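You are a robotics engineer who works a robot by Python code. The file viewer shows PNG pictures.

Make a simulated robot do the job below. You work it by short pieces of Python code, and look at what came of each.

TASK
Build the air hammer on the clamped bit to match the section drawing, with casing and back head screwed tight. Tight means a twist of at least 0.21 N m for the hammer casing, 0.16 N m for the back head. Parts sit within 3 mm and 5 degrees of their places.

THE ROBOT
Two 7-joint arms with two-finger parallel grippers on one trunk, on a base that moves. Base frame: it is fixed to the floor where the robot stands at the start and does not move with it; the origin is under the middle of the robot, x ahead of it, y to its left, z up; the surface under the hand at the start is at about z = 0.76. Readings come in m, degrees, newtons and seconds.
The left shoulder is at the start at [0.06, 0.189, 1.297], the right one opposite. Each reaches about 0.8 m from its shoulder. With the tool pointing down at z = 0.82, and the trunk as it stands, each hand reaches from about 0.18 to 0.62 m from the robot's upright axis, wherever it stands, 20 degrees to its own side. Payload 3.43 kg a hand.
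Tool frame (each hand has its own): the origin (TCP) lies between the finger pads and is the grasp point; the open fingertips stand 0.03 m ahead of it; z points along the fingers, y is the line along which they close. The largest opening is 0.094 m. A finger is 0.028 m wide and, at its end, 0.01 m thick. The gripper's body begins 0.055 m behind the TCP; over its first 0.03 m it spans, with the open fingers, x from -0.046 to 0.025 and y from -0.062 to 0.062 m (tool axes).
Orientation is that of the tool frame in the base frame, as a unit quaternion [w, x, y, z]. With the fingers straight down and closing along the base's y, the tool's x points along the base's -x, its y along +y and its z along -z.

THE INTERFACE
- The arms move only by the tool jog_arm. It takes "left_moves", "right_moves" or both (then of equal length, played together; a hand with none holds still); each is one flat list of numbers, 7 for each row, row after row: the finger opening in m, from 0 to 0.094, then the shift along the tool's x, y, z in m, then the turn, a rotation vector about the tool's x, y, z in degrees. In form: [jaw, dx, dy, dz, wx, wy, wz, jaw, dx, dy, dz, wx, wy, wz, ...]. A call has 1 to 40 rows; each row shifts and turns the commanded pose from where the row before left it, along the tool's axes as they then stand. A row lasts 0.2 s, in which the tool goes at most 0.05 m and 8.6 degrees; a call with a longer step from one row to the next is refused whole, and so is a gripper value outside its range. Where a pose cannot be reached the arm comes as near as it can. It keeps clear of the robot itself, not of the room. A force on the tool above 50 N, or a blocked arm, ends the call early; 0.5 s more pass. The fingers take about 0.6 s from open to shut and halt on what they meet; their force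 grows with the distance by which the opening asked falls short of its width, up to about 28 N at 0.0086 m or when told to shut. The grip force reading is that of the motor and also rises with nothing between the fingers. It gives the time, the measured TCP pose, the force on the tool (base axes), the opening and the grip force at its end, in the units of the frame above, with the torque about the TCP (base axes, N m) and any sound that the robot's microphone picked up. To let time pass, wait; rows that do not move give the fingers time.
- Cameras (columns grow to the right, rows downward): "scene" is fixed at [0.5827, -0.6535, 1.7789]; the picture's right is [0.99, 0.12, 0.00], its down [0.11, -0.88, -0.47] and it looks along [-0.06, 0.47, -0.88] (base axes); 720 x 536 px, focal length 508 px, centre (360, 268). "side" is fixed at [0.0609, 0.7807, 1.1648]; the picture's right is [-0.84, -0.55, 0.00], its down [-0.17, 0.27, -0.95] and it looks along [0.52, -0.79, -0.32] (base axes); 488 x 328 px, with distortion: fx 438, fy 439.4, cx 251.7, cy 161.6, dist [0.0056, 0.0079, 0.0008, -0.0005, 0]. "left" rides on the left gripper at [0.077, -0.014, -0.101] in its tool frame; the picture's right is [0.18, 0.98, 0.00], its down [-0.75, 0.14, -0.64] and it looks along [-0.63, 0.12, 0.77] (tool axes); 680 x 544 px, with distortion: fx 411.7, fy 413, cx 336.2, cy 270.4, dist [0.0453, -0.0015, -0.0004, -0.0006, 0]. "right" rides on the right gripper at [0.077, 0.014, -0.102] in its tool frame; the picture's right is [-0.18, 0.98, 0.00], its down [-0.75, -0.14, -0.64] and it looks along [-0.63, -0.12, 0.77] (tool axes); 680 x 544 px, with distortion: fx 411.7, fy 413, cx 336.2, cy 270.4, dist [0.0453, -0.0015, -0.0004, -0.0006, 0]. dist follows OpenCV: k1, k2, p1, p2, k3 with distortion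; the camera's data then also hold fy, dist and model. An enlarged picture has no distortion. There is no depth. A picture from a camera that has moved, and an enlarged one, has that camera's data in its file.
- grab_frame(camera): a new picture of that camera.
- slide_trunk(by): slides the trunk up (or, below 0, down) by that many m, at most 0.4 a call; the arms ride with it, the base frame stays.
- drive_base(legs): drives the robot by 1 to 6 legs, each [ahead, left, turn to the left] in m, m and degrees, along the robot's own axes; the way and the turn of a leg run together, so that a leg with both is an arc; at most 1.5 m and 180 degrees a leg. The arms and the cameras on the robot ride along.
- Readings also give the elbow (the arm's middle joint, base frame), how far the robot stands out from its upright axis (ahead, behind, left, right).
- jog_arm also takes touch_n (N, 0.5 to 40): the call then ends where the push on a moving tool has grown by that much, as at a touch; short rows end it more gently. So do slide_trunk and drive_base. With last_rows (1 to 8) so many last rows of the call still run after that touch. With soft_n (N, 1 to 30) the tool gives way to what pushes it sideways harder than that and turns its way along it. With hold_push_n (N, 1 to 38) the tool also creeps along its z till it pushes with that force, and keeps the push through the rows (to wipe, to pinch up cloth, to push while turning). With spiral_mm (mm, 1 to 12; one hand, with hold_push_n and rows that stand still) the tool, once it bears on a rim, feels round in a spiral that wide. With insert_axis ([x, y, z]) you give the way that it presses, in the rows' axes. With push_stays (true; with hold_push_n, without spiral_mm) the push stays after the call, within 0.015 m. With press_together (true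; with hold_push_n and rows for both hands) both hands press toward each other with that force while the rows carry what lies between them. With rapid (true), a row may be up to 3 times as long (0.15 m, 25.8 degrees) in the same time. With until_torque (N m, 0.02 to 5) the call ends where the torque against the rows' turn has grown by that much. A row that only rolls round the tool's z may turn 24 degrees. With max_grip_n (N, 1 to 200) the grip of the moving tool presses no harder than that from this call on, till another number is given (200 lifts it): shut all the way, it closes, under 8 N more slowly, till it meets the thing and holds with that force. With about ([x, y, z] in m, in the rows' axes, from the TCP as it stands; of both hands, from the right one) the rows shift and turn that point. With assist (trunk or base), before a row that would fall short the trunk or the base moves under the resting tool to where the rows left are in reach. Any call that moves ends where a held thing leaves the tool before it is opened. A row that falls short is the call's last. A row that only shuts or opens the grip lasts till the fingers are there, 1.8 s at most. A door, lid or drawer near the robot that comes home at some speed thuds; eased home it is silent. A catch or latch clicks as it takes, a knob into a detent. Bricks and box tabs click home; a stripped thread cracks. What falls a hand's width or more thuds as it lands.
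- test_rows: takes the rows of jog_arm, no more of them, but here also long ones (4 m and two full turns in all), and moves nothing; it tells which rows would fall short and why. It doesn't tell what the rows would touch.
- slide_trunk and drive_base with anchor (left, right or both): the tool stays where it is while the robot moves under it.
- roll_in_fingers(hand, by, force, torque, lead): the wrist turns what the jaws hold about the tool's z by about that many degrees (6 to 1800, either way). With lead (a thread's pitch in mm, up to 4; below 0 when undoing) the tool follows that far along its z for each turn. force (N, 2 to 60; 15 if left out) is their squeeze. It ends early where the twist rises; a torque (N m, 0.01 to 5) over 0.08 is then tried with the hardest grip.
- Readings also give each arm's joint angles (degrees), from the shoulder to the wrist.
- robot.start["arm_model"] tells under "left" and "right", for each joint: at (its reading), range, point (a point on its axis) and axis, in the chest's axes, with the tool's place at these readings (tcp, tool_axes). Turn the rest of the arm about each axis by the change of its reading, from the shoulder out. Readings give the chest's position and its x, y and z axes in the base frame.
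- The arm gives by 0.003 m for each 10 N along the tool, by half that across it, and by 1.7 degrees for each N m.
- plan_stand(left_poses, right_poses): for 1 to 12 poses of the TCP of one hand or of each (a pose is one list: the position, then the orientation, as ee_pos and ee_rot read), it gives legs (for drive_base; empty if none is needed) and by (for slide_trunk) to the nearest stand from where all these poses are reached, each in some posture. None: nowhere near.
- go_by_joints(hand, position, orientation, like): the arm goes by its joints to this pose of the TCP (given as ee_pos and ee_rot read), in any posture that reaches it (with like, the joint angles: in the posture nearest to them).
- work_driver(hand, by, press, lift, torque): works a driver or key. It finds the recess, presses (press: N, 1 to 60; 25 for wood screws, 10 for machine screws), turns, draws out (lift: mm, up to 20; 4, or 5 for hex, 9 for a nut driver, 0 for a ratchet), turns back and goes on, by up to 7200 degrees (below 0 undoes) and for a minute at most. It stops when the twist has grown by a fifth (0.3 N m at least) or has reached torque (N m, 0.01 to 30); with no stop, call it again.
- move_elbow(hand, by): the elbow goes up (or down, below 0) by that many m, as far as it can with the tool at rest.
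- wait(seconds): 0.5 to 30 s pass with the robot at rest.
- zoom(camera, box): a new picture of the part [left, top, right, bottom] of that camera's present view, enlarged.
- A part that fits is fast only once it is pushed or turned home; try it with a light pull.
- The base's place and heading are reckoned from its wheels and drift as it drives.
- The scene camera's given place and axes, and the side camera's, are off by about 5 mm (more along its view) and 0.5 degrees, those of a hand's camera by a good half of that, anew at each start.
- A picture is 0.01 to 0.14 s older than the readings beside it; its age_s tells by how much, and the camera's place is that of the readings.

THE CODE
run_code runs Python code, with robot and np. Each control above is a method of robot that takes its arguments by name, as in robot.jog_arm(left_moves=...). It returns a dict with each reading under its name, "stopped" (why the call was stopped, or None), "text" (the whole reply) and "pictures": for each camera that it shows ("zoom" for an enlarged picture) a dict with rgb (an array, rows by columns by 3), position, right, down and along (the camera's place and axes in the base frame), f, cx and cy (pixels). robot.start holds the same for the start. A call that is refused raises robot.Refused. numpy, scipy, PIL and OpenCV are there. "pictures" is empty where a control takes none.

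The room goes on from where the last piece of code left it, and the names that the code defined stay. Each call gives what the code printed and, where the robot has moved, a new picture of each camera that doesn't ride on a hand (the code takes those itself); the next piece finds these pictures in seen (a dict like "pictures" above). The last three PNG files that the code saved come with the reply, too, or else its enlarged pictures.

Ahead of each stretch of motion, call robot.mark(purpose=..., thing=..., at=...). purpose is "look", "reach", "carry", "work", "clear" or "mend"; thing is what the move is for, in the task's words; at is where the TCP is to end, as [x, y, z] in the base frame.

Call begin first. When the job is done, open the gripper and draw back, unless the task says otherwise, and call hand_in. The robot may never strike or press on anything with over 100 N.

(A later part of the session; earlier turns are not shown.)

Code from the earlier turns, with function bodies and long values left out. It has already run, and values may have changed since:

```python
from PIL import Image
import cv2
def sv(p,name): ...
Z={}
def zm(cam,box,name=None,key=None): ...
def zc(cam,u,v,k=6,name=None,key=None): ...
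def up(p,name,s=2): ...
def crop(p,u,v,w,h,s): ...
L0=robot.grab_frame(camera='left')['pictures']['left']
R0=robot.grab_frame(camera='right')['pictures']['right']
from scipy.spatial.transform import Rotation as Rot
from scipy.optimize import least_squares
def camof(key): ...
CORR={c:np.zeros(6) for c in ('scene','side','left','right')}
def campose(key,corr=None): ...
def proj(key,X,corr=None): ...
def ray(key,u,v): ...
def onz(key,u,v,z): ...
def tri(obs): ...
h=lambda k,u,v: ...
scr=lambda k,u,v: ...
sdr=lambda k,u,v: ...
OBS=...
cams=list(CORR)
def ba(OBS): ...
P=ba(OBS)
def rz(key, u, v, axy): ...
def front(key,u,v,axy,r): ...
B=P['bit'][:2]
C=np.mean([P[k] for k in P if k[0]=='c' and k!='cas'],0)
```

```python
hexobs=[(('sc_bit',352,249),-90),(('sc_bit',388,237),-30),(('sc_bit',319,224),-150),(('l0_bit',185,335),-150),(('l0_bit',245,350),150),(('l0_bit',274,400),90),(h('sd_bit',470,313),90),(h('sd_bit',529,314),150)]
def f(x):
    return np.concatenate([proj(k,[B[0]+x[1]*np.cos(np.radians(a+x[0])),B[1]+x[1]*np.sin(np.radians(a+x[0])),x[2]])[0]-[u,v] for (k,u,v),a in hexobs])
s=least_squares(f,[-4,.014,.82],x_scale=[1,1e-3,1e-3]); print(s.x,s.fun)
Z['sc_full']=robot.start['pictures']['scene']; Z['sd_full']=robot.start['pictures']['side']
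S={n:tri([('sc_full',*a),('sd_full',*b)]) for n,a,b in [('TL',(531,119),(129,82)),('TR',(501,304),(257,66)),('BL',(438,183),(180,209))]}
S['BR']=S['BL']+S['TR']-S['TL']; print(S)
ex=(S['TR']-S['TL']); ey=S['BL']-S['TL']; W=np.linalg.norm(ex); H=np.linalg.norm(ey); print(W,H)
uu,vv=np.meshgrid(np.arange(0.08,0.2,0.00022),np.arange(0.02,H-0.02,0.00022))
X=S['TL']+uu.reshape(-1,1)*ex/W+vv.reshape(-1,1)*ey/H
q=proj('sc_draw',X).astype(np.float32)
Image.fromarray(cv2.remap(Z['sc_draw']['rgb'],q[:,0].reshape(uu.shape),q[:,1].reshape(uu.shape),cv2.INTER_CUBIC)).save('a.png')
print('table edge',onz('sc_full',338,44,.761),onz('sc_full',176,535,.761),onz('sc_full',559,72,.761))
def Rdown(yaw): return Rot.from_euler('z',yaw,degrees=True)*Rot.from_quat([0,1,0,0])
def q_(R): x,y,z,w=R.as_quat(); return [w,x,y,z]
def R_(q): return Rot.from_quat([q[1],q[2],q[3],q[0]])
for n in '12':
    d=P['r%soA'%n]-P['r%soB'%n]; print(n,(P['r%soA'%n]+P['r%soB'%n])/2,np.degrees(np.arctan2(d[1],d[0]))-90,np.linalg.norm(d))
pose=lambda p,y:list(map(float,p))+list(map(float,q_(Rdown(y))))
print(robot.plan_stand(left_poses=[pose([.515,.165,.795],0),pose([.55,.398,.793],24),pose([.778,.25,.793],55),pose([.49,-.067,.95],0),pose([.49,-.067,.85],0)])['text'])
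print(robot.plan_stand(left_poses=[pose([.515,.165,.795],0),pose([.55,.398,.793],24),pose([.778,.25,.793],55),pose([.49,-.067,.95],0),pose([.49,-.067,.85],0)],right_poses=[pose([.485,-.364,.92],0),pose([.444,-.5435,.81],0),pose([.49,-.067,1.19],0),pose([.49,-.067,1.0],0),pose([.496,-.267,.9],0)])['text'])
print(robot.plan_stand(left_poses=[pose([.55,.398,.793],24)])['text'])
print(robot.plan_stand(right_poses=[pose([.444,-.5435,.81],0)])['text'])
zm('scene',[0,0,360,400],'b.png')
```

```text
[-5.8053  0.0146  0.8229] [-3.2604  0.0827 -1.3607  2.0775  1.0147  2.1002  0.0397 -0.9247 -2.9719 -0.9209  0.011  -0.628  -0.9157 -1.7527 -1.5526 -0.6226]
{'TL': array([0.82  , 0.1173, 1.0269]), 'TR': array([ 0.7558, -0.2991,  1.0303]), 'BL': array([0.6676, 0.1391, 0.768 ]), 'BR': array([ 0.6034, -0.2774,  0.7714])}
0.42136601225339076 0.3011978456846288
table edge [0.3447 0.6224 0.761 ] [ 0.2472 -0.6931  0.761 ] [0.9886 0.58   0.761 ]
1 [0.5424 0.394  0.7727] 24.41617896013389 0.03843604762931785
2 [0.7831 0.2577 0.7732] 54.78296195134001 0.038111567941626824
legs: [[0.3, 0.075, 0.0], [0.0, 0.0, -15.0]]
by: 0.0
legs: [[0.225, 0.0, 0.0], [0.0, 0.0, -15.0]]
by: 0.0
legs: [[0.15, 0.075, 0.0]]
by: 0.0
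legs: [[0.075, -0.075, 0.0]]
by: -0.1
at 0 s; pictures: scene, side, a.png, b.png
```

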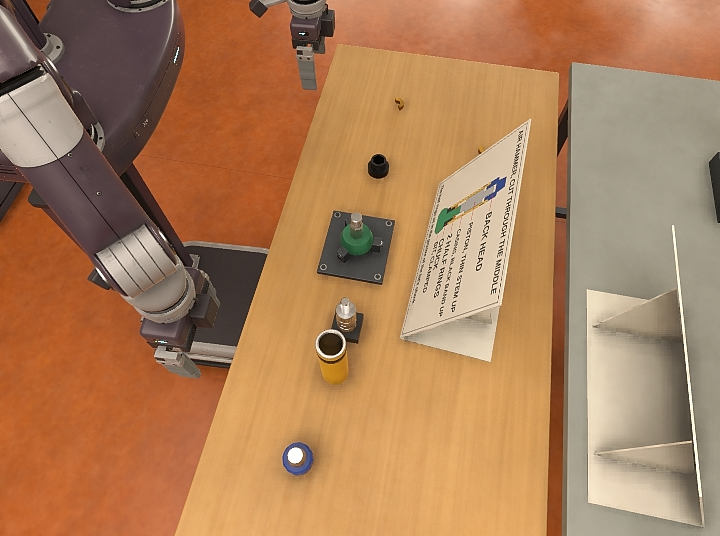

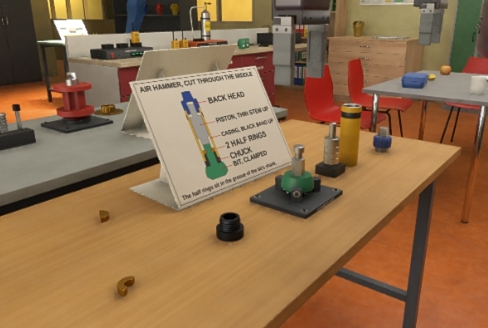

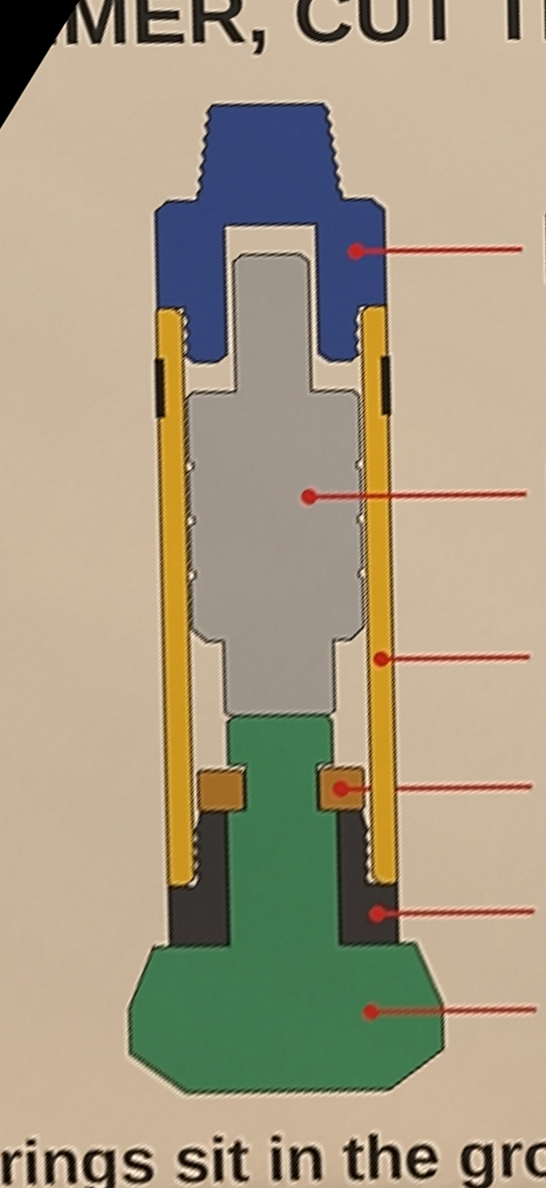

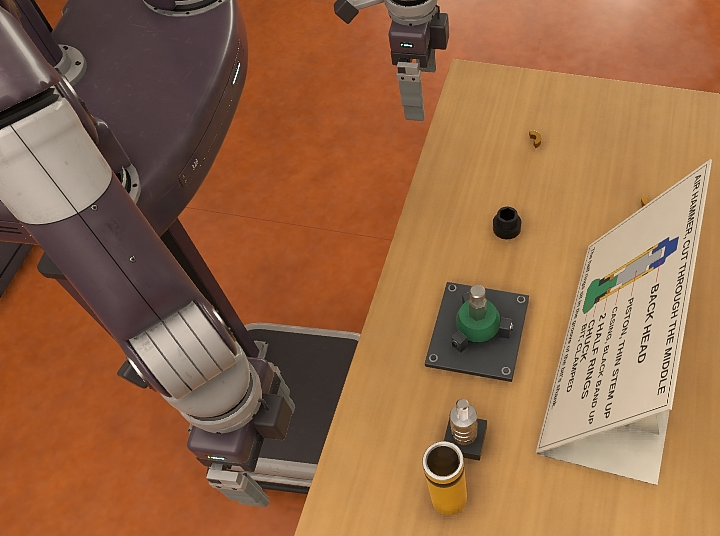

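```python
last=dict(robot.start)
def cur(hand): return np.array(last[hand+'_ee_pos'],float),R_(last[hand+'_ee_rot'])
def rows_from(p,R,seq):
    out=[]
    for p2,R2,j in seq:
        out+=[float(j)]+list(map(float,R.inv().apply(np.array(p2)-p)))+list(map(float,np.degrees((R.inv()*R2).as_rotvec())))
        p,R=np.array(p2),R2
    return out
def test_stand(x0,y0,hd,dz=0):
    T=Rot.from_euler('z',-hd,degrees=True)
    f=lambda p,y:(T.apply(np.array(p)-[x0,y0,dz]),Rdown(y-hd),0.07)
    Ls=[f([.515,.165,.86],-20),f([.515,.165,.793],-20),f([.5,.1,.95],-25),f([.491,-.067,.95],-28),f([.491,-.067,.855],-28),f([.491,-.067,.95],-28),f([.55,.398,.87],24),f([.55,.398,.793],24),f([.52,-.09,.93],-30),f([.50,-.07,.89],-30),f([.6,.22,.95],30),f([.778,.25,.86],55),f([.778,.25,.791],55),f([.55,.2,.95],20),f([.455,-.045,.9],-30),f([.455,-.045,.9],-60)]
    print(robot.test_rows(left_moves=rows_from(*cur('left'),Ls))['text'])
    Rs=[f([.485,-.364,1.0],-27),f([.485,-.364,.91],-27),f([.485,-.364,1.08],-27),f([.491,-.067,1.08],0),f([.491,-.067,1.0],0),f([.491,-.067,1.0],60),f([.491,-.067,1.0],-12),f([.491,-.067,1.0],-90),f([.496,-.267,.92],0),f([.491,-.067,1.19],0),f([.491,-.067,1.1],-12),f([.491,-.067,1.04],-12),f([.444,-.5435,.9],-20),f([.444,-.5435,.80],-20),f([.491,-.067,1.1],0),f([.491,-.067,1.04],90),f([.491,-.067,1.04],-12),f([.491,-.067,1.04],-90)]
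    print(robot.test_rows(right_moves=rows_from(*cur('right'),Rs))['text'])
for s in [(.16,0,-27),(.17,0,-25),(.15,0.02,-30),(.14,0,-30,-.04)]:
    print(s); test_stand(*s)
for u,v in [(185,30),(180,70),(160,115),(135,155),(110,172),(178,0)]: print(onz('sc_full',u,v,1.2),onz('sc_full',u,v,1.15))
```

```text
(0.16, 0, -27)
every row is in reach
right hand would fall short: row 5, 6, 7, 8, 9, 10, 12, 16, 17, 18 (row 5: the arm would meet the other arm; short by 0.056 m and 0.0 degrees; the last pose is in reach with the trunk moved by -0.05 m; with assist the robot looks for a place from which the rows are in reach)
(0.17, 0, -25)
every row is in reach
every row is in reach
(0.15, 0.02, -30)
every row is in reach
right hand would fall short: row 5, 6, 7, 8, 9, 10, 11, 12, 13, 16, 17, 18 (row 5: the arm would meet the other arm; short by 0.073 m and 0.0 degrees; no clear posture reaches the last pose from here; it does with the base 0.1 m ahead and 0.0 to the left; it does with the tool turned by [13.0, 7.0, 0.0] degrees about the base axes; with assist the robot looks for a place from which the rows are in reach)
(0.14, 0, -30, -0.04)
every row is in reach
right hand would fall short: row 4, 5, 6, 7, 8, 9, 10, 11, 12, 15, 16, 17, 18 (row 4: the arm would meet the other arm; short by 0.038 m and 3.0 degrees; no clear posture reaches the last pose from here; it does with the base 0.1 m ahead and 0.0 to the left; it does with the tool turned by [13.0, 7.0, 0.0] degrees about the base axes; with assist the robot looks for a place from which the rows are in reach)
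[0.177  0.0766 1.2   ] [0.1424 0.1396 1.15  ]
[ 0.1973 -0.0207  1.2   ] [0.1644 0.0339 1.15  ]
[ 0.1955 -0.1212  1.2   ] [ 0.1625 -0.0752  1.15  ]
[ 0.1834 -0.2029  1.2   ] [ 0.1494 -0.1639  1.15  ]
[ 0.1579 -0.2378  1.2   ] [ 0.1217 -0.2019  1.15  ]
[0.1409 0.1548 1.2   ] [0.1032 0.2245 1.15  ]
at 0 s; pictures: scene, side
```

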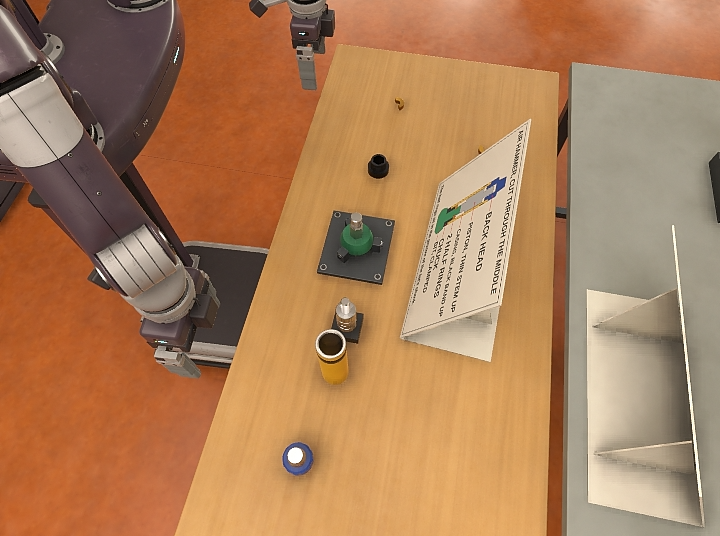

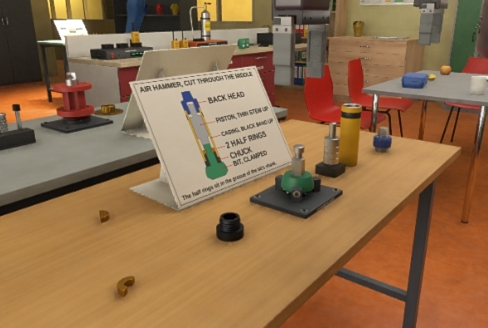

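```python
def upd(r,show=True):
    last.update({k:v for k,v in r.items() if k!='pictures'})
    if show: print(r['text'])
    return r
robot.mark(purpose='reach',thing='chuck',at=[0.515,0.165,0.795])
r=upd(robot.drive_base(legs=[[0.167,0.037,-25]]))
L1=robot.grab_frame(camera='left')['pictures']['left']; R1=robot.grab_frame(camera='right')['pictures']['right']
sv(L1,'a.png'); sv(R1,'b.png')
for hand,p,p0 in (('left',L1,L0),('right',R1,R0)):
    t,R=cur(hand); print(R.inv().apply(p['position']-t),R.inv().apply(p['along']))
    t,R=np.array(robot.start[hand+'_ee_pos']),R_(robot.start[hand+'_ee_rot']); print(R.inv().apply(p0['position']-t),R.inv().apply(p0['along']))
```

```text
time_s: 2.3
left_ee_pos: [0.5831, -0.018, 1.0962]
left_ee_rot: [0.0, 0.216, 0.976, 0.002]
left_force: [-1.0, 0.4, 0.1]
left_ft_torque: [0.0, 0.0, -0.02]
left_grip_width: 0.0942
left_grip_force: 0.0
left_joint angles: [-5.5, 19.4, 23.5, 114.5, -0.1, 22.7, 5.6]
left_elbow: [0.4644, 0.0494, 1.5382]
right_ee_pos: [0.2794, -0.5304, 1.1245]
right_ee_rot: [-0.002, 0.215, 0.977, 0.001]
right_force: [-0.8, 0.0, 0.3]
right_ft_torque: [0.0, -0.01, 0.02]
right_grip_width: 0.094
right_grip_force: 0.0
right_joint angles: [43.3, 19.0, 23.4, 105.6, 0.0, 32.0, -43.3]
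right_elbow: [0.2147, -0.3679, 1.5421]
trunk travel left (down, up): [-0.869, 0.121]
robot x, y, heading: [0.1741, 0.0006, -24.5]
stands out: [0.429, 0.253, 0.26, 0.497]
chest position: [0.1712, -0.0022, 1.2974]
chest axes: [[0.9071, -0.421, -0.0016], [0.421, 0.9071, 0.0008], [0.0011, -0.0014, 1.0]]
[ 0.0762 -0.0144 -0.1008] [-0.6289  0.1182  0.7685]
[ 0.0771 -0.0159 -0.1018] [-0.63    0.1178  0.7676]
[ 0.0782  0.0154 -0.101 ] [-0.6321 -0.1179  0.7658]
[ 0.0784  0.0145 -0.103 ] [-0.6317 -0.1182  0.7662]
at 2 s; pictures: scene, side, a.png, b.png
```

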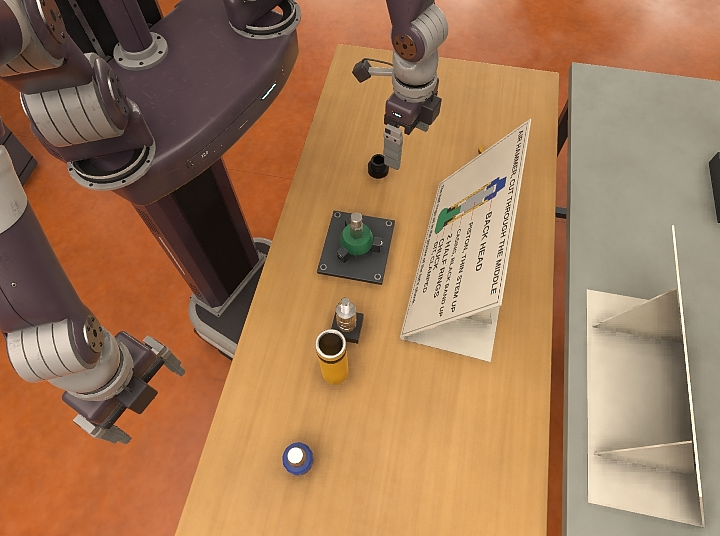

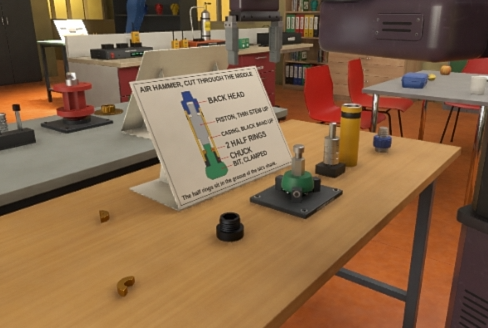

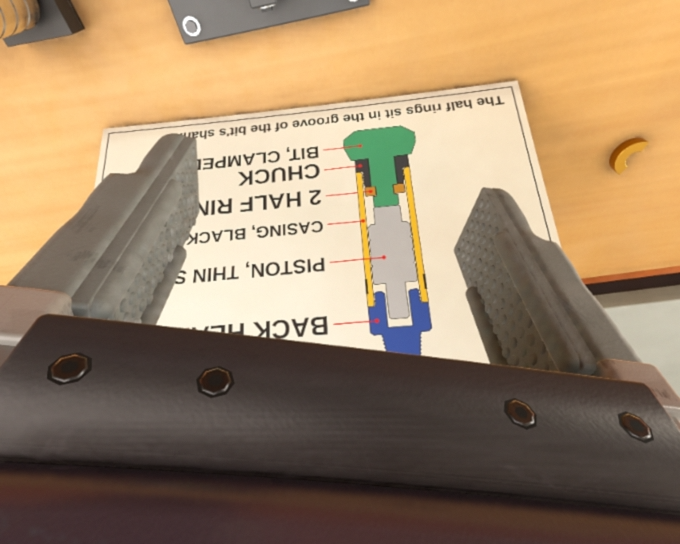

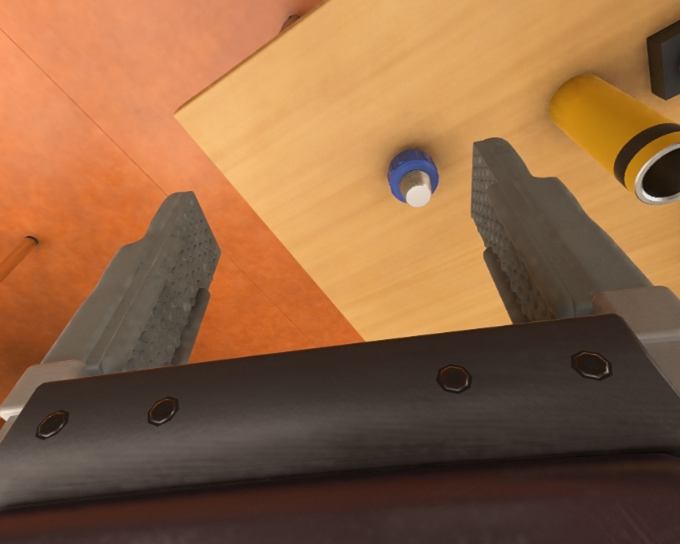

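```python
print(L0['position'],L1['position'],R0['position'],R1['position'])
print(L0['along'],L1['along'],R0['along'],R1['along'])
a=zc('left',628,155,6,None,'l1_r2'); b=zc('left',191,26,6,None,'l1_w')
Image.fromarray(np.hstack([a['rgb'],b['rgb']])).save('a.png')
a=zc('right',414,178,6,None,'r1_head'); b=zc('left',385,190,4,None,'l1_draw')
Image.fromarray(np.hstack([a['rgb'],b['rgb']])).save('b.png')
a=zc('left',185,180,4,None,'l1_fa'); b=zc('left',480,225,4,None,'l1_fb')
def draw(key,pts,im=None,col=(255,0,0),r=1):
    im=Z[key]['rgb'].copy() if im is None else im
    for u,v in proj(key,pts):
        if abs(u)<5000 and abs(v)<5000: cv2.circle(im,(int(round(u*16)),int(round(v*16))),int(r*16),col,-1,cv2.LINE_AA,4)
    return im
t,R=cur('left')
def padpts(w): return np.array([[x,s*w/2,.03] for s in(-1,1) for x in np.linspace(-.014,.014,15)]+[[x,s*w/2,z] for s in(-1,1) for x in(-.014,.014) for z in np.arange(0,.03,.002)])
F=t+R.apply(padpts(.094))
Image.fromarray(np.hstack([draw('l1_fa',F),draw('l1_fb',F)])).save('c.png')
for k,ns in [('l1_r2',['r2oA','r2iA','r2iB','r2oB']),('l1_w',['Wpm']),('r1_head',['head'])]: print(k,[proj(k,P[n])[0] for n in ns])
```

```text
[0.3056 0.1413 1.1981] [0.5078 0.0007 1.197 ] [ 0.2437 -0.421   1.2261] [ 0.2152 -0.4839  1.2259]
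[ 0.63    0.1193 -0.7674] [ 0.6207 -0.1552 -0.7686] [ 0.6304 -0.1169 -0.7675] [ 0.5215 -0.3702 -0.7687]
l1_r2 [array([460.5272, 225.4071]), array([420.2017, 277.4613]), array([342.458 , 364.7199]), array([299.5807, 409.5198])]
l1_w [array([311.7765, 172.7859])]
r1_head [array([348.759 , 383.6538])]
at 2 s; pictures: a.png, b.png, c.png
```

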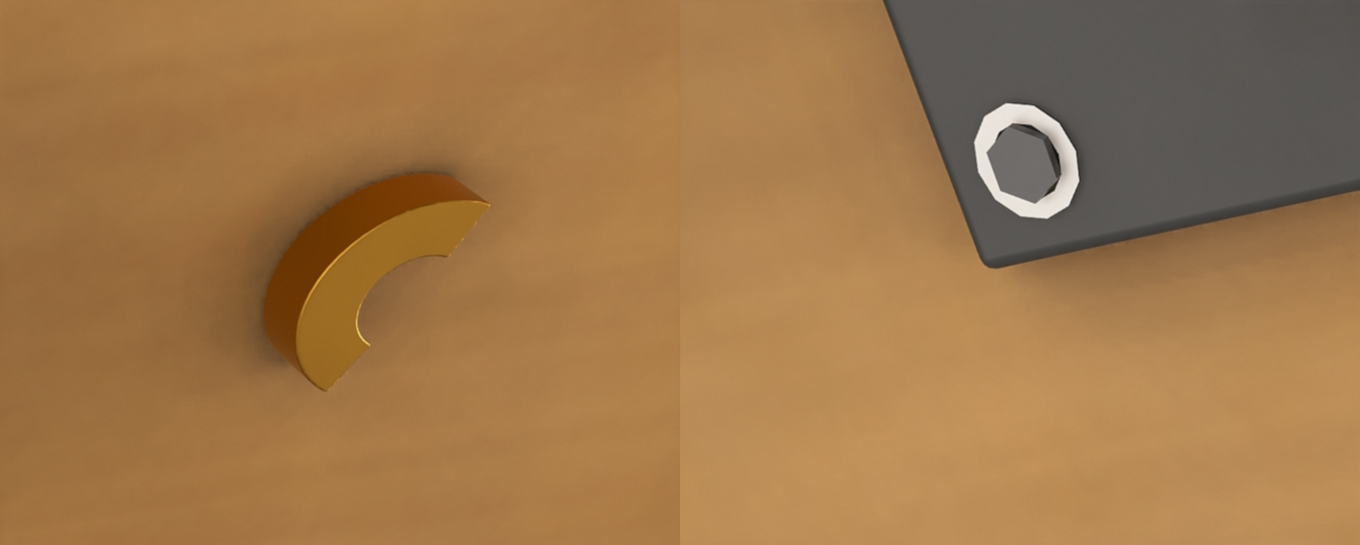

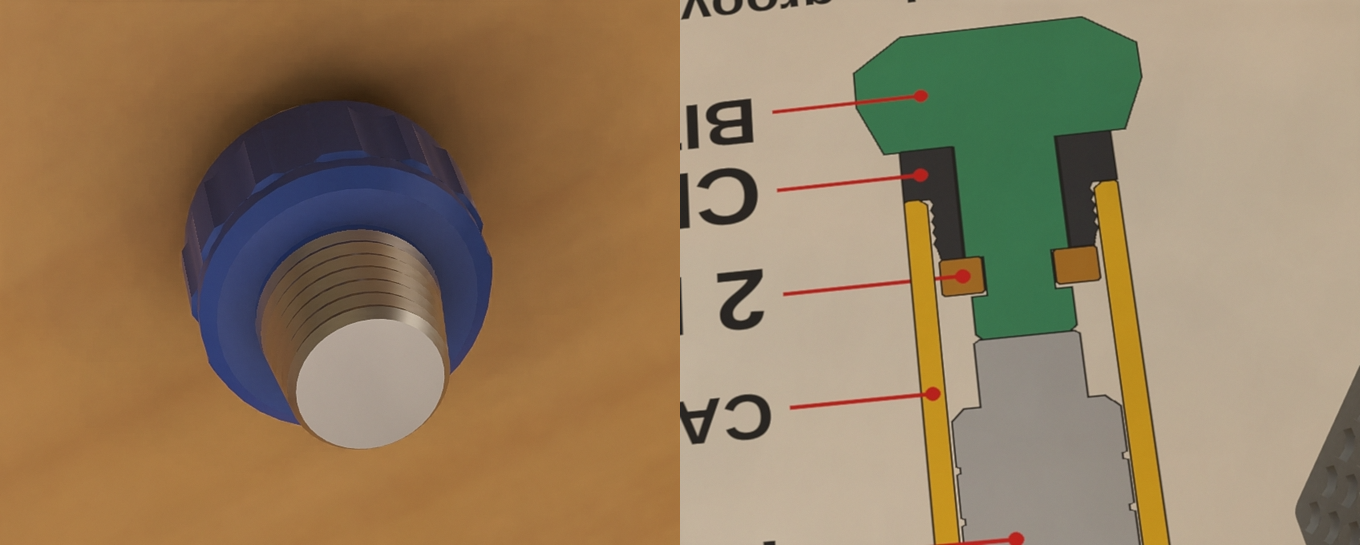

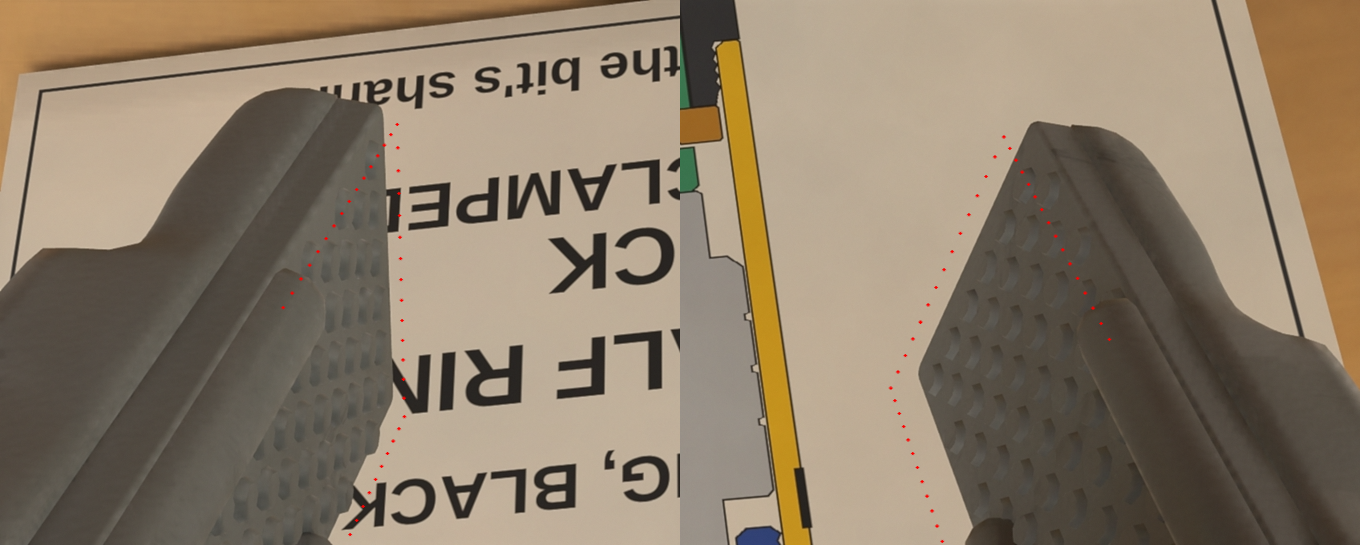

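```python
a=zc('right',495,180,4,None,'r1_fa'); b=zc('right',195,225,4,None,'r1_fb')
Image.fromarray(np.hstack([a['rgb'],b['rgb']])).save('a.png')
a=zc('left',142,375,3.5,None,'l1_sa'); b=zc('left',578,420,3.5,None,'l1_sb')
c=zc('right',107,418,3.5,None,'r1_sa'); d=zc('right',523,372,3.5,None,'r1_sb')
Image.fromarray(np.vstack([np.hstack([a['rgb'][150:400],b['rgb'][150:400]]),np.hstack([c['rgb'][150:400],d['rgb'][150:400]])])).save('b.png')
a=zc('right',623,70,4,None,'r1_blk'); b=zc('left',60,40,5,None,'l1_blk')
Image.fromarray(np.hstack([a['rgb'],b['rgb']])).save('c.png')
```

```text
at 2 s; pictures: a.png, b.png, c.png
```

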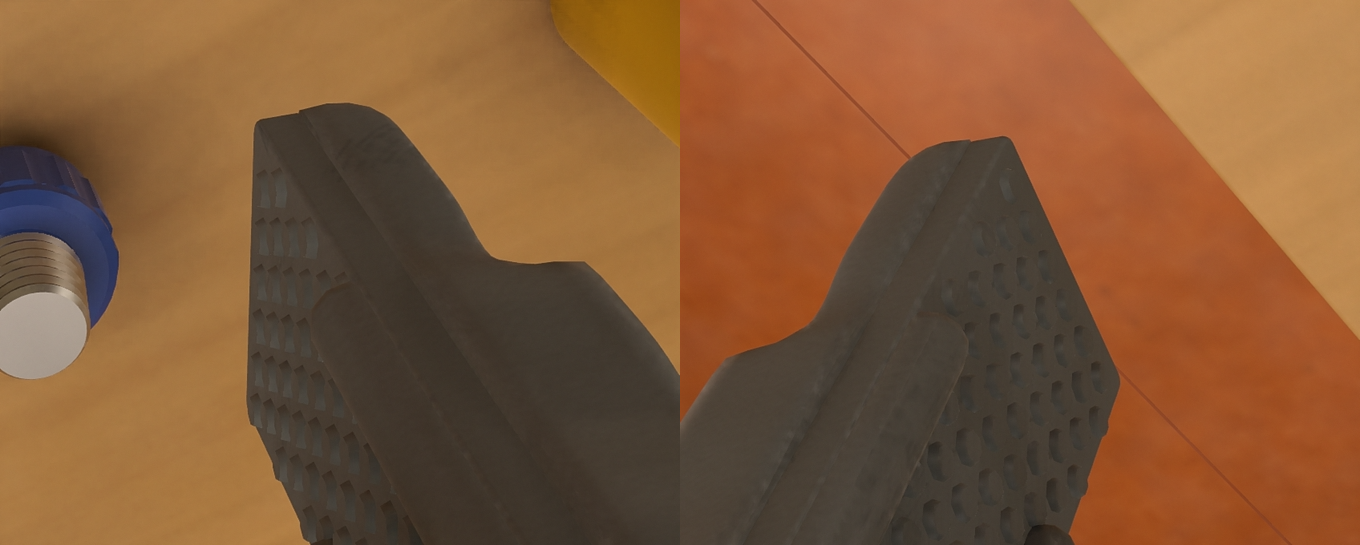

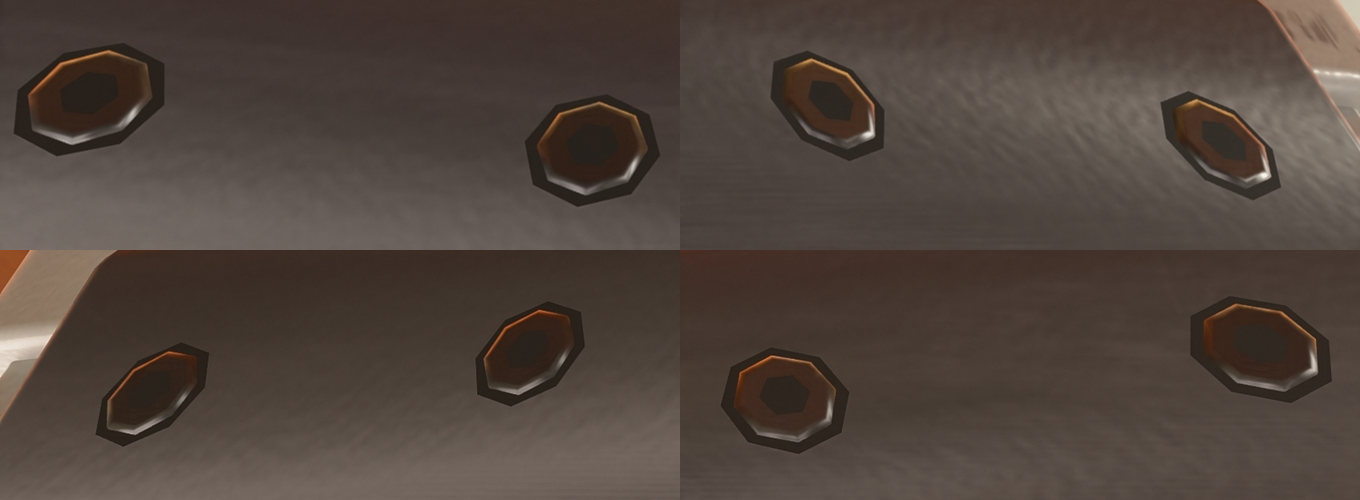

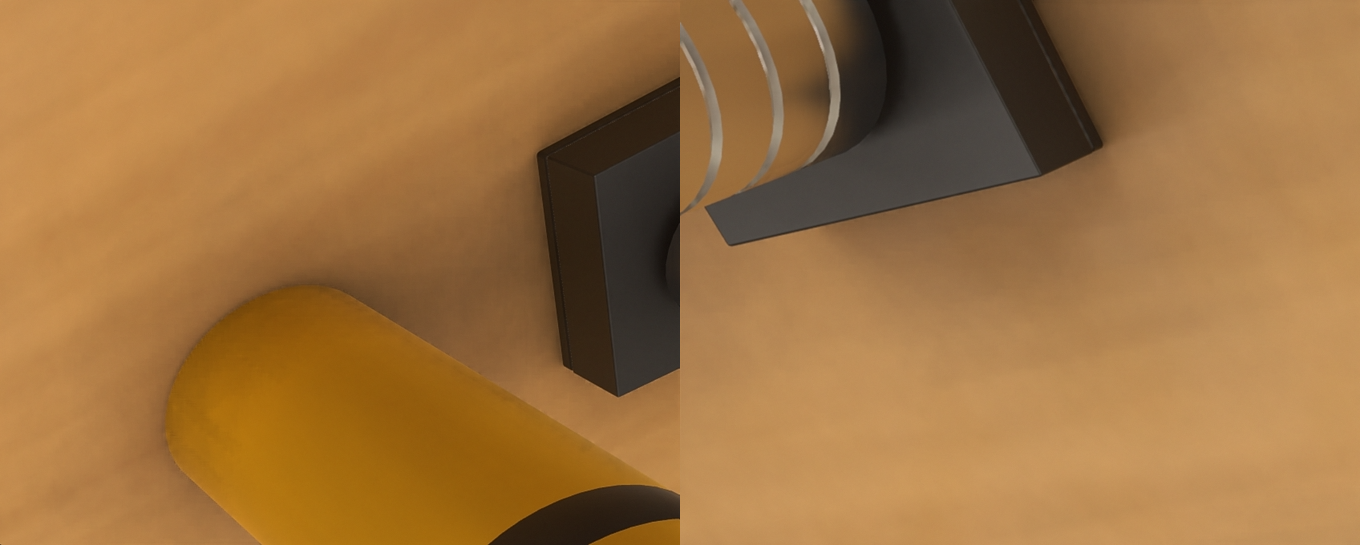

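```python
def T_(t,R):
    T=np.eye(4);T[:3,:3]=R if isinstance(R,np.ndarray) else R.as_matrix();T[:3,3]=t;return T
def D_(c): return T_(c[:3],cv2.Rodrigues(np.array(c[3:6],float))[0])
def picT(p):
    R=np.array([p['right'],p['down'],p['along']]).T;U,_,Vt=np.linalg.svd(R);return T_(p['position'],U@Vt)
def log_(T): return np.r_[T[:3,3],Rot.from_matrix(T[:3,:3]).as_rotvec()]
inv=np.linalg.inv
G={}  # pose groups
def group(name,rd=None,pic=None):
    hand='left' if name[0]=='l' else 'right'; rd=last if rd is None else rd
    if pic is None: pic=robot.grab_frame(camera=hand)['pictures'][hand]
    G[name]=dict(hand=hand,tcp=T_(rd[hand+'_ee_pos'],R_(rd[hand+'_ee_rot'])),cam=picT(pic),d=np.zeros(6),pic=pic,w=rd[hand+'_grip_width'])
    nominal(); return pic
NOM={}
def nominal():
    for hand in('left','right'):
        Ms=[inv(g['tcp'])@g['cam'] for g in G.values() if g['hand']==hand]
        if not Ms: continue
        M=Ms[0]@D_(np.mean([log_(inv(Ms[0])@m) for m in Ms],0))
        if hand in NOM: CORR[hand]=log_(inv(M)@NOM[hand]@D_(CORR[hand]))
        NOM[hand]=M
        for g in G.values():
            if g['hand']==hand: g['T']=g['tcp']@D_(0.5*log_(inv(g['tcp'])@g['cam']@inv(M)))
group('l0',robot.start,L0);group('r0',robot.start,R0);group('l1',None,L1);group('r1',None,R1)
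EP=np.zeros(3)
def toolT(name):
    g=G[name];T=g['T']@D_(g['d'])
    return D_([EP[0],EP[1],0,0,0,EP[2]])@T if name in('l0','r0') else T
FIX={c:picT(robot.start['pictures'][c]) for c in('scene','side')}
def camT(gn):
    c=camof(gn)
    if c in FIX: return D_([EP[0],EP[1],0,0,0,EP[2]])@FIX[c]@D_(CORR[c])
    return toolT(gn)@NOM[c]@D_(CORR[c])
def campose(key,corr=None):
    T=camT(key.split('_')[0]);return T[:3,3],T[:3,:3]
GEO=np.array([.0135,.0485,.03,.0215,-.063,.035,.02]) # pad half width, half opening, tip z, screws x,z,y1,y2
GEO0=GEO.copy(); GEOS=np.array([.001,.002,.0005,.005,.005,.01,.01])
def toolpts():
    a,b,z,sx,sz,y1,y2=GEO
    return [('l1_fa',383,104,[a,-b,z],3),('l1_fa',392,400,[-a,-b,z],3),('l1_fb',352,119,[a,b,z],3),('l1_fb',237,374,[-a,b,z],3),
    ('r1_fa',254,119,[a,b,z],3),('r1_fa',247,412,[-a,b,z],3),('r1_fb',331,134,[a,-b,z],3),('r1_fb',442,383,[-a,-b,z],3),
    ('l1_sa',89.5,249.5,[sx,-y1,sz],1.5),('l1_sa',592.5,300.5,[sx,-y2,sz],1.5),('l1_sb',147.5,255.5,[sx,y2,sz],1.5),('l1_sb',540.5,295.5,[sx,y1,sz],1.5),
    ('r1_sa',152.5,294.5,[sx,-y1,sz],1.5),('r1_sa',530,253.5,[sx,-y2,sz],1.5),('r1_sb',105,300.5,[sx,y2,sz],1.5),('r1_sb',581,249.5,[sx,y1,sz],1.5)]
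def pj(k,Ti,X):
    p=Z[k];Y=Ti[:3,:3]@X+Ti[:3,3];return np.array([p['f']*Y[0]/Y[2]+p['cx'],p['f']*Y[1]/Y[2]+p['cy']])
def ba(show=()):
    global P
    names=list(OBS); used={o[0].split('_')[0] for n in names for o in OBS[n]}; gs=[g for g in G if g in used]
    P0=np.array([P[n] if n in P else tri(OBS[n]) for n in names])
    def unpack(x):
        for i,c in enumerate(cams): CORR[c]=x[6*i:6*i+6]
        EP[:]=x[24:27];GEO[:]=x[27:34]
        for i,g in enumerate(gs): G[g]['d']=x[34+6*i:40+6*i]
        return x[34+6*len(gs):].reshape(-1,3)
    def res(x):
        X=unpack(x);r=[];Ti={g:inv(camT(g)) for g in used}
        for n,Xi in zip(names,X):
            for k,u,v in OBS[n]: r.append((pj(k,Ti[k.split('_')[0]],Xi)-[u,v])/1.2)
        Mi={c:inv(NOM[c]@D_(CORR[c])) for c in NOM}
        for k,u,v,Xt,s in toolpts(): r.append((pj(k,Mi[camof(k)],np.array(Xt))-[u,v])/s)
        for c in cams:
            s=1 if c in FIX else 0.55
            r+=[CORR[c][:3]/(np.array([.003,.003,.005])*s),CORR[c][3:]/(np.radians(.3)*s)]
        r+=[EP/[.006,.006,.015],(GEO-GEO0)/GEOS]
        for g in gs: r+=[G[g]['d'][:3]/.0004,G[g]['d'][3:]/np.radians(.07)]
        return np.concatenate(r)
    x0=np.r_[np.concatenate([CORR[c] for c in cams]),EP,GEO,np.concatenate([G[g]['d'] for g in gs]),P0.ravel()]
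    s=least_squares(res,x0,x_scale=1e-3,method='lm'); P=dict(zip(names,unpack(s.x).copy()))
    print('chi2',2*s.cost,'dof',len(s.fun)-len(x0),'max',abs(s.fun).max())
    sd=np.sqrt(np.diag(inv(s.jac.T@s.jac)))
    for i,c in enumerate(cams): print(c,CORR[c][:3]*1e3,np.degrees(CORR[c][3:]),'sd',sd[6*i:6*i+3]*1e3)
    print('EP',EP,'GEO',GEO)
    for n in (names if show=='all' else show): print(n,P[n],sd[34+6*len(gs):].reshape(-1,3)[names.index(n)]*1e3,[np.round(proj(k,P[n])[0]-[u,v],1).tolist() for k,u,v in OBS[n]])
OBS['r2oA'].append(('l1_r2',490,205));OBS['r2iA'].append(('l1_r2',448,256));OBS['r2iB'].append(('l1_r2',370,345));OBS['r2oB'].append(('l1_r2',327,391))
OBS['Wpm'].append(('l1_w',347,161));OBS['head'].append(('r1_head',370,383.5))
OBS['Kpp']=[('sc_cas',493,126),h('sd_cas',193,526),('l1_blk',360,176)]
OBS['Kpm']=[('sc_cas',464,268),('r1_blk',618,396),('l1_blk',50,246)]
OBS['Kmm']=[('r1_blk',595,176),h('sd_cas',437,515)]
import time;t0=time.time();ba('all');print(time.time()-t0)
for k,u,v,Xt,s in toolpts(): print(k,pj(k,inv(NOM[camof(k)]@D_(CORR[camof(k)])),np.array(Xt))-[u,v])
```

```text
chi2 35.42679167984994 dof 99 max 2.5112820454953027
scene [-3.6536  1.3883 -4.3586] [ 0.023  -0.3576 -0.0243] sd [2.1062 1.882  1.7268]
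side [-2.3253 -1.3113 -2.3377] [ 0.0245 -0.1404 -0.0316] sd [1.4607 2.1125 2.1219]
left [-0.0559  0.6588  2.7632] [-0.1326  0.0411  0.4144] sd [0.2134 0.4171 1.4389]
right [0.1011 0.9106 1.4235] [ 0.0566  0.039  -0.1629] sd [0.2074 0.4196 1.465 ]
EP [-0.0002  0.0013  0.004 ] GEO [ 0.0141  0.0488  0.0301  0.0245 -0.0661  0.0404  0.0222]
bit [ 0.4923 -0.0625  0.8888] [1.0129 0.8166 1.5286] [[-0.5, 0.4], [0.9, 0.0], [0.3, 0.7]]
Wmp [0.4359 0.0137 0.7736] [1.0403 0.8519 1.7246] [[0.1, -0.1], [-0.0, 0.0], [-0.0, -0.1]]
Wpp [0.5598 0.005  0.7737] [1.143  0.9279 1.7686] [[0.2, -0.1], [0.3, 0.1]]
Wmm [ 0.4254 -0.13    0.7742] [1.0259 0.8042 1.734 ] [[-0.3, -0.3], [0.1, 0.3], [-0.1, 0.3]]
Wpm [ 0.5495 -0.1386  0.7737] [1.0886 0.6263 1.7393] [[0.1, 0.1], [0.1, -0.0], [-0.0, -0.0]]
c90 [0.5156 0.1851 0.8008] [1.0917 0.9249 1.7136] [[0.2, 0.2], [0.0, -0.2], [0.1, -0.1]]
c30 [0.5292 0.1781 0.8006] [1.0993 0.9208 1.7127] [[0.1, 0.2], [0.1, -0.1], [0.1, -0.0]]
c-30 [0.5301 0.1628 0.8007] [1.0948 0.9037 1.7078] [[0.3, 0.3], [-0.1, -0.4], [0.2, -0.3]]
c-90 [0.5171 0.1546 0.8006] [1.0824 0.891  1.7043] [[0.1, -0.1], [-0.6, -0.3], [-0.1, -0.4]]
c-150 [0.5035 0.1615 0.8006] [1.0749 0.8945 1.7057] [[0.4, 0.5], [0.5, -0.3], [0.4, 0.0]]
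c150 [0.5023 0.1771 0.8008] [1.0795 0.9116 1.7103] [[-0.8, -0.4], [-1.2, 0.0], [-0.4, -0.3]]
r1oA [0.5349 0.417  0.7717] [1.3223 1.3201 1.9297] [[0.1, -0.1], [0.1, 0.0]]
r1iA [0.5386 0.4075 0.7718] [1.3161 1.3072 1.9206] [[0.3, -0.2], [0.2, 0.1]]
r1iB [0.5463 0.3909 0.7717] [1.3068 1.2864 1.9058] [[-0.1, 0.1], [-0.1, -0.0]]
r1oB [0.551  0.382  0.7719] [1.3022 1.2757 1.8978] [[0.2, -0.2], [0.2, 0.1]]
r1oBb [0.551  0.3821 0.76  ] [1.3061 1.2755 1.923 ] [[-0.3, 0.2], [-0.2, -0.1]]
r1oAb [0.535  0.4171 0.7601] [1.3256 1.3199 1.955 ] [[0.4, -0.3], [0.2, 0.1]]
r2oA [0.769  0.2746 0.7723] [1.3821 1.2523 1.8602] [[-0.5, -0.2], [-0.3, 0.3], [-0.1, 0.7], [-0.3, -0.2]]
r2iA [0.7776 0.2694 0.7723] [1.4084 1.2868 1.8938] [[-0.0, -0.2], [-0.3, -0.7], [0.3, 0.3]]
r2iB [0.7924 0.2587 0.7726] [1.4475 1.2447 1.8947] [[-0.0, -0.0], [-0.1, -0.2], [0.1, 0.1]]
r2oB [0.8004 0.2526 0.7725] [1.4652 1.2399 1.9034] [[0.0, 0.2], [-0.1, 0.5], [-0.1, -0.2]]
cas [ 0.487  -0.3606  0.9309] [1.0934 0.7515 1.6216] [[-0.4, -0.5], [0.1, 1.3], [-0.3, 0.6]]
pis [ 0.4981 -0.2637  0.9017] [1.0878 0.883  1.7345] [[0.2, -0.1], [0.5, 0.1]]
head [ 0.4472 -0.5406  0.8368] [1.1818 0.8816 1.8738] [[0.4, 0.3], [-0.1, -1.4], [0.2, -0.3], [-0.1, -0.1]]
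Kpp [ 0.5305 -0.2357  0.7859] [1.0969 0.7192 1.7198] [[0.4, -0.4], [-0.1, 0.8], [-0.3, 0.0]]
Kpm [ 0.5264 -0.2948  0.7856] [1.122  0.7572 1.7364] [[-0.9, 0.7], [0.4, 0.1], [0.2, 0.1]]
Kmm [ 0.4666 -0.291   0.7868] [1.1616 0.8348 1.8385] [[-0.1, -0.1], [-0.2, -0.2]]
0.756152868270874
l1_fa [-0.0066 -0.2054]
l1_fa [0.749 1.492]
l1_fb [-0.0106  1.2891]
l1_fb [-1.5366  0.7352]
r1_fa [ 0.1782 -0.0708]
r1_fa [-0.4515 -3.1016]
r1_fb [-2.221   0.5389]
r1_fb [ 0.6068 -0.0669]
l1_sa [-0.2063 -1.1656]
l1_sa [ 0.256  -0.5434]
l1_sb [0.381  0.7254]
l1_sb [-0.3414  0.9474]
r1_sa [0.3998 0.4001]
r1_sa [0.024  0.6289]
r1_sb [-0.2403 -0.0865]
r1_sb [ 0.0385 -0.5774]
at 2 s; pictures: none, as the robot has not moved
```

```python
from scipy.interpolate import BSpline
from scipy.spatial.transform import Slerp
CMD={hd:(toolT(hd[0]+'1')[:3,3].copy(),Rot.from_matrix(toolT(hd[0]+'1')[:3,:3])) for hd in('left','right')}
JAW={'left':.094,'right':.094}
def yaw_of(R):
    x=R.apply([-1,0,0]);return np.degrees(np.arctan2(x[1],x[0]))
def path(hand,pts,R1=None,jaw=None,v=.04,n=None,rspan=(0,1),jspan=(0,.8)):
    """smooth way from the present pose through a control polygon; returns [(pos,rot,jaw)]"""
    p0,R0=CMD[hand]; R1=R0 if R1 is None else R1; j0=JAW[hand]; jaw=j0 if jaw is None else jaw
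    cp=np.array([p0]+[np.array(p,float) for p in pts]);k=min(2,len(cp)-1)
    kn=np.r_[[0]*k,np.linspace(0,1,len(cp)-k+1),[1]*k];X=BSpline(kn,cp,k)(np.linspace(0,1,600))
    s=np.r_[0,np.cumsum(np.linalg.norm(np.diff(X,axis=0),axis=1))];L=s[-1]
    sl=Slerp([0,1],Rot.concatenate([R0,R1]))
    for N in ([n] if n else range(1,41)):
        t=(np.arange(N)+.5)/N;w=np.minimum(1,np.minimum(t*N/2+.15,(1-t)*N/2.5+.1));u=np.cumsum(w)/w.sum();tt=np.arange(1,N+1)/N
        ps=np.array([np.interp(u*L,s,X[:,i]) for i in range(3)]).T
        ru=np.clip((u-rspan[0])/(rspan[1]-rspan[0]),0,1);ju=np.clip((tt-jspan[0])/(jspan[1]-jspan[0]),0,1)
        if np.diff(np.r_[0,u]).max()*L<=v and np.diff(np.r_[0,ru]).max()*np.degrees((R0.inv()*R1).magnitude())<=8.3: break
    return [(ps[i],sl(ru[i]),j0+(jaw-j0)*ju[i]) for i in range(N)]
def report(r,hands):
    for hd in hands:
        p,R=cur(hd);print(hd,'pos',p,'cmd',CMD[hd][0],'yaw %.2f'%yaw_of(R),'z',R.apply([0,0,1]),'F',r[hd+'_force'],'T',r[hd+'_ft_torque'],'w',r[hd+'_grip_width'],'g',r[hd+'_grip_force'],'q',r[hd+'_joint angles'])
    known=('left_','right_','trunk','robot x','stands','chest','time_s')
    print('t',r['time_s'],'stopped',r['stopped'],'chest',r['chest position'],[l for l in r['text'].split('\n') if not l.startswith(known)])
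def play(left=None,right=None,**kw):
    a={}
    for hd,seq in(('left',left),('right',right)):
        if seq: a[hd+'_moves']=rows_from(*CMD[hd],seq)
    r=upd(robot.jog_arm(**a,**kw),False)
    for hd,seq in(('left',left),('right',right)):
        if seq:
            CMD[hd]=(np.array(seq[-1][0]),seq[-1][1]) if not r['stopped'] else cur(hd);JAW[hd]=seq[-1][2]
    report(r,[k[:-6] for k in a]);return r
def look(name,X,k=4,tag='x'):
    """enlarged picture of camera group name around point X"""
    c=camof(name)
    if c in FIX: Z[name+'_full']=robot.start['pictures'][c]
    else:
        if name not in G: group(name)
        Z[name+'_full']=G[name]['pic']
    u,v=proj(name+'_full',X)[0];return zc(c,u,v,k,None,name+'_'+tag)
def gam(im,g=.6): return (255*(im/255.)**g).astype(np.uint8)
def save(im,name): Image.fromarray(im).save(name)
CK=['c90','c30','c-30','c-90','c-150','c150']
C=np.mean([P[k] for k in CK],0)
robot.mark(purpose='reach',thing='chuck',at=[float(C[0]),float(C[1]),0.794])
r=play(left=path('left',[[C[0],C[1],1.0],[C[0],C[1],.865]],Rdown(-25),.08))
look('l2',C,3,'chuck');save(draw('l2_chuck',np.array([P[k] for k in CK]),gam(Z['l2_chuck']['rgb'])),'a.png');sv(G['l2']['pic'],'b.png')
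print(proj('l2_chuck',np.array([P[k] for k in CK])))
```

```text
left pos [0.5165 0.1695 0.8671] cmd [0.5163 0.1699 0.865 ] yaw -25.07 z [-0.0015  0.0024 -1.    ] F [-0.3, -0.2, 0.2] T [0.0, -0.01, -0.01] w 0.0804 g 0.0 q [31.3, 49.9, 49.5, 100.8, 0.3, -20.2, -31.7]
t 5.3 stopped None chest [0.1721, -0.0013, 1.297] ["left joints allow a turn about the tool's z of: [140.0, -200.0]"]
[[445.8645 238.281 ]
 [417.6043 335.0116]
 [319.0441 364.1979]
 [240.7129 299.3264]
 [258.6027 198.1276]
 [367.6027 161.5176]]
at 5 s; pictures: scene, side, a.png, b.png
```

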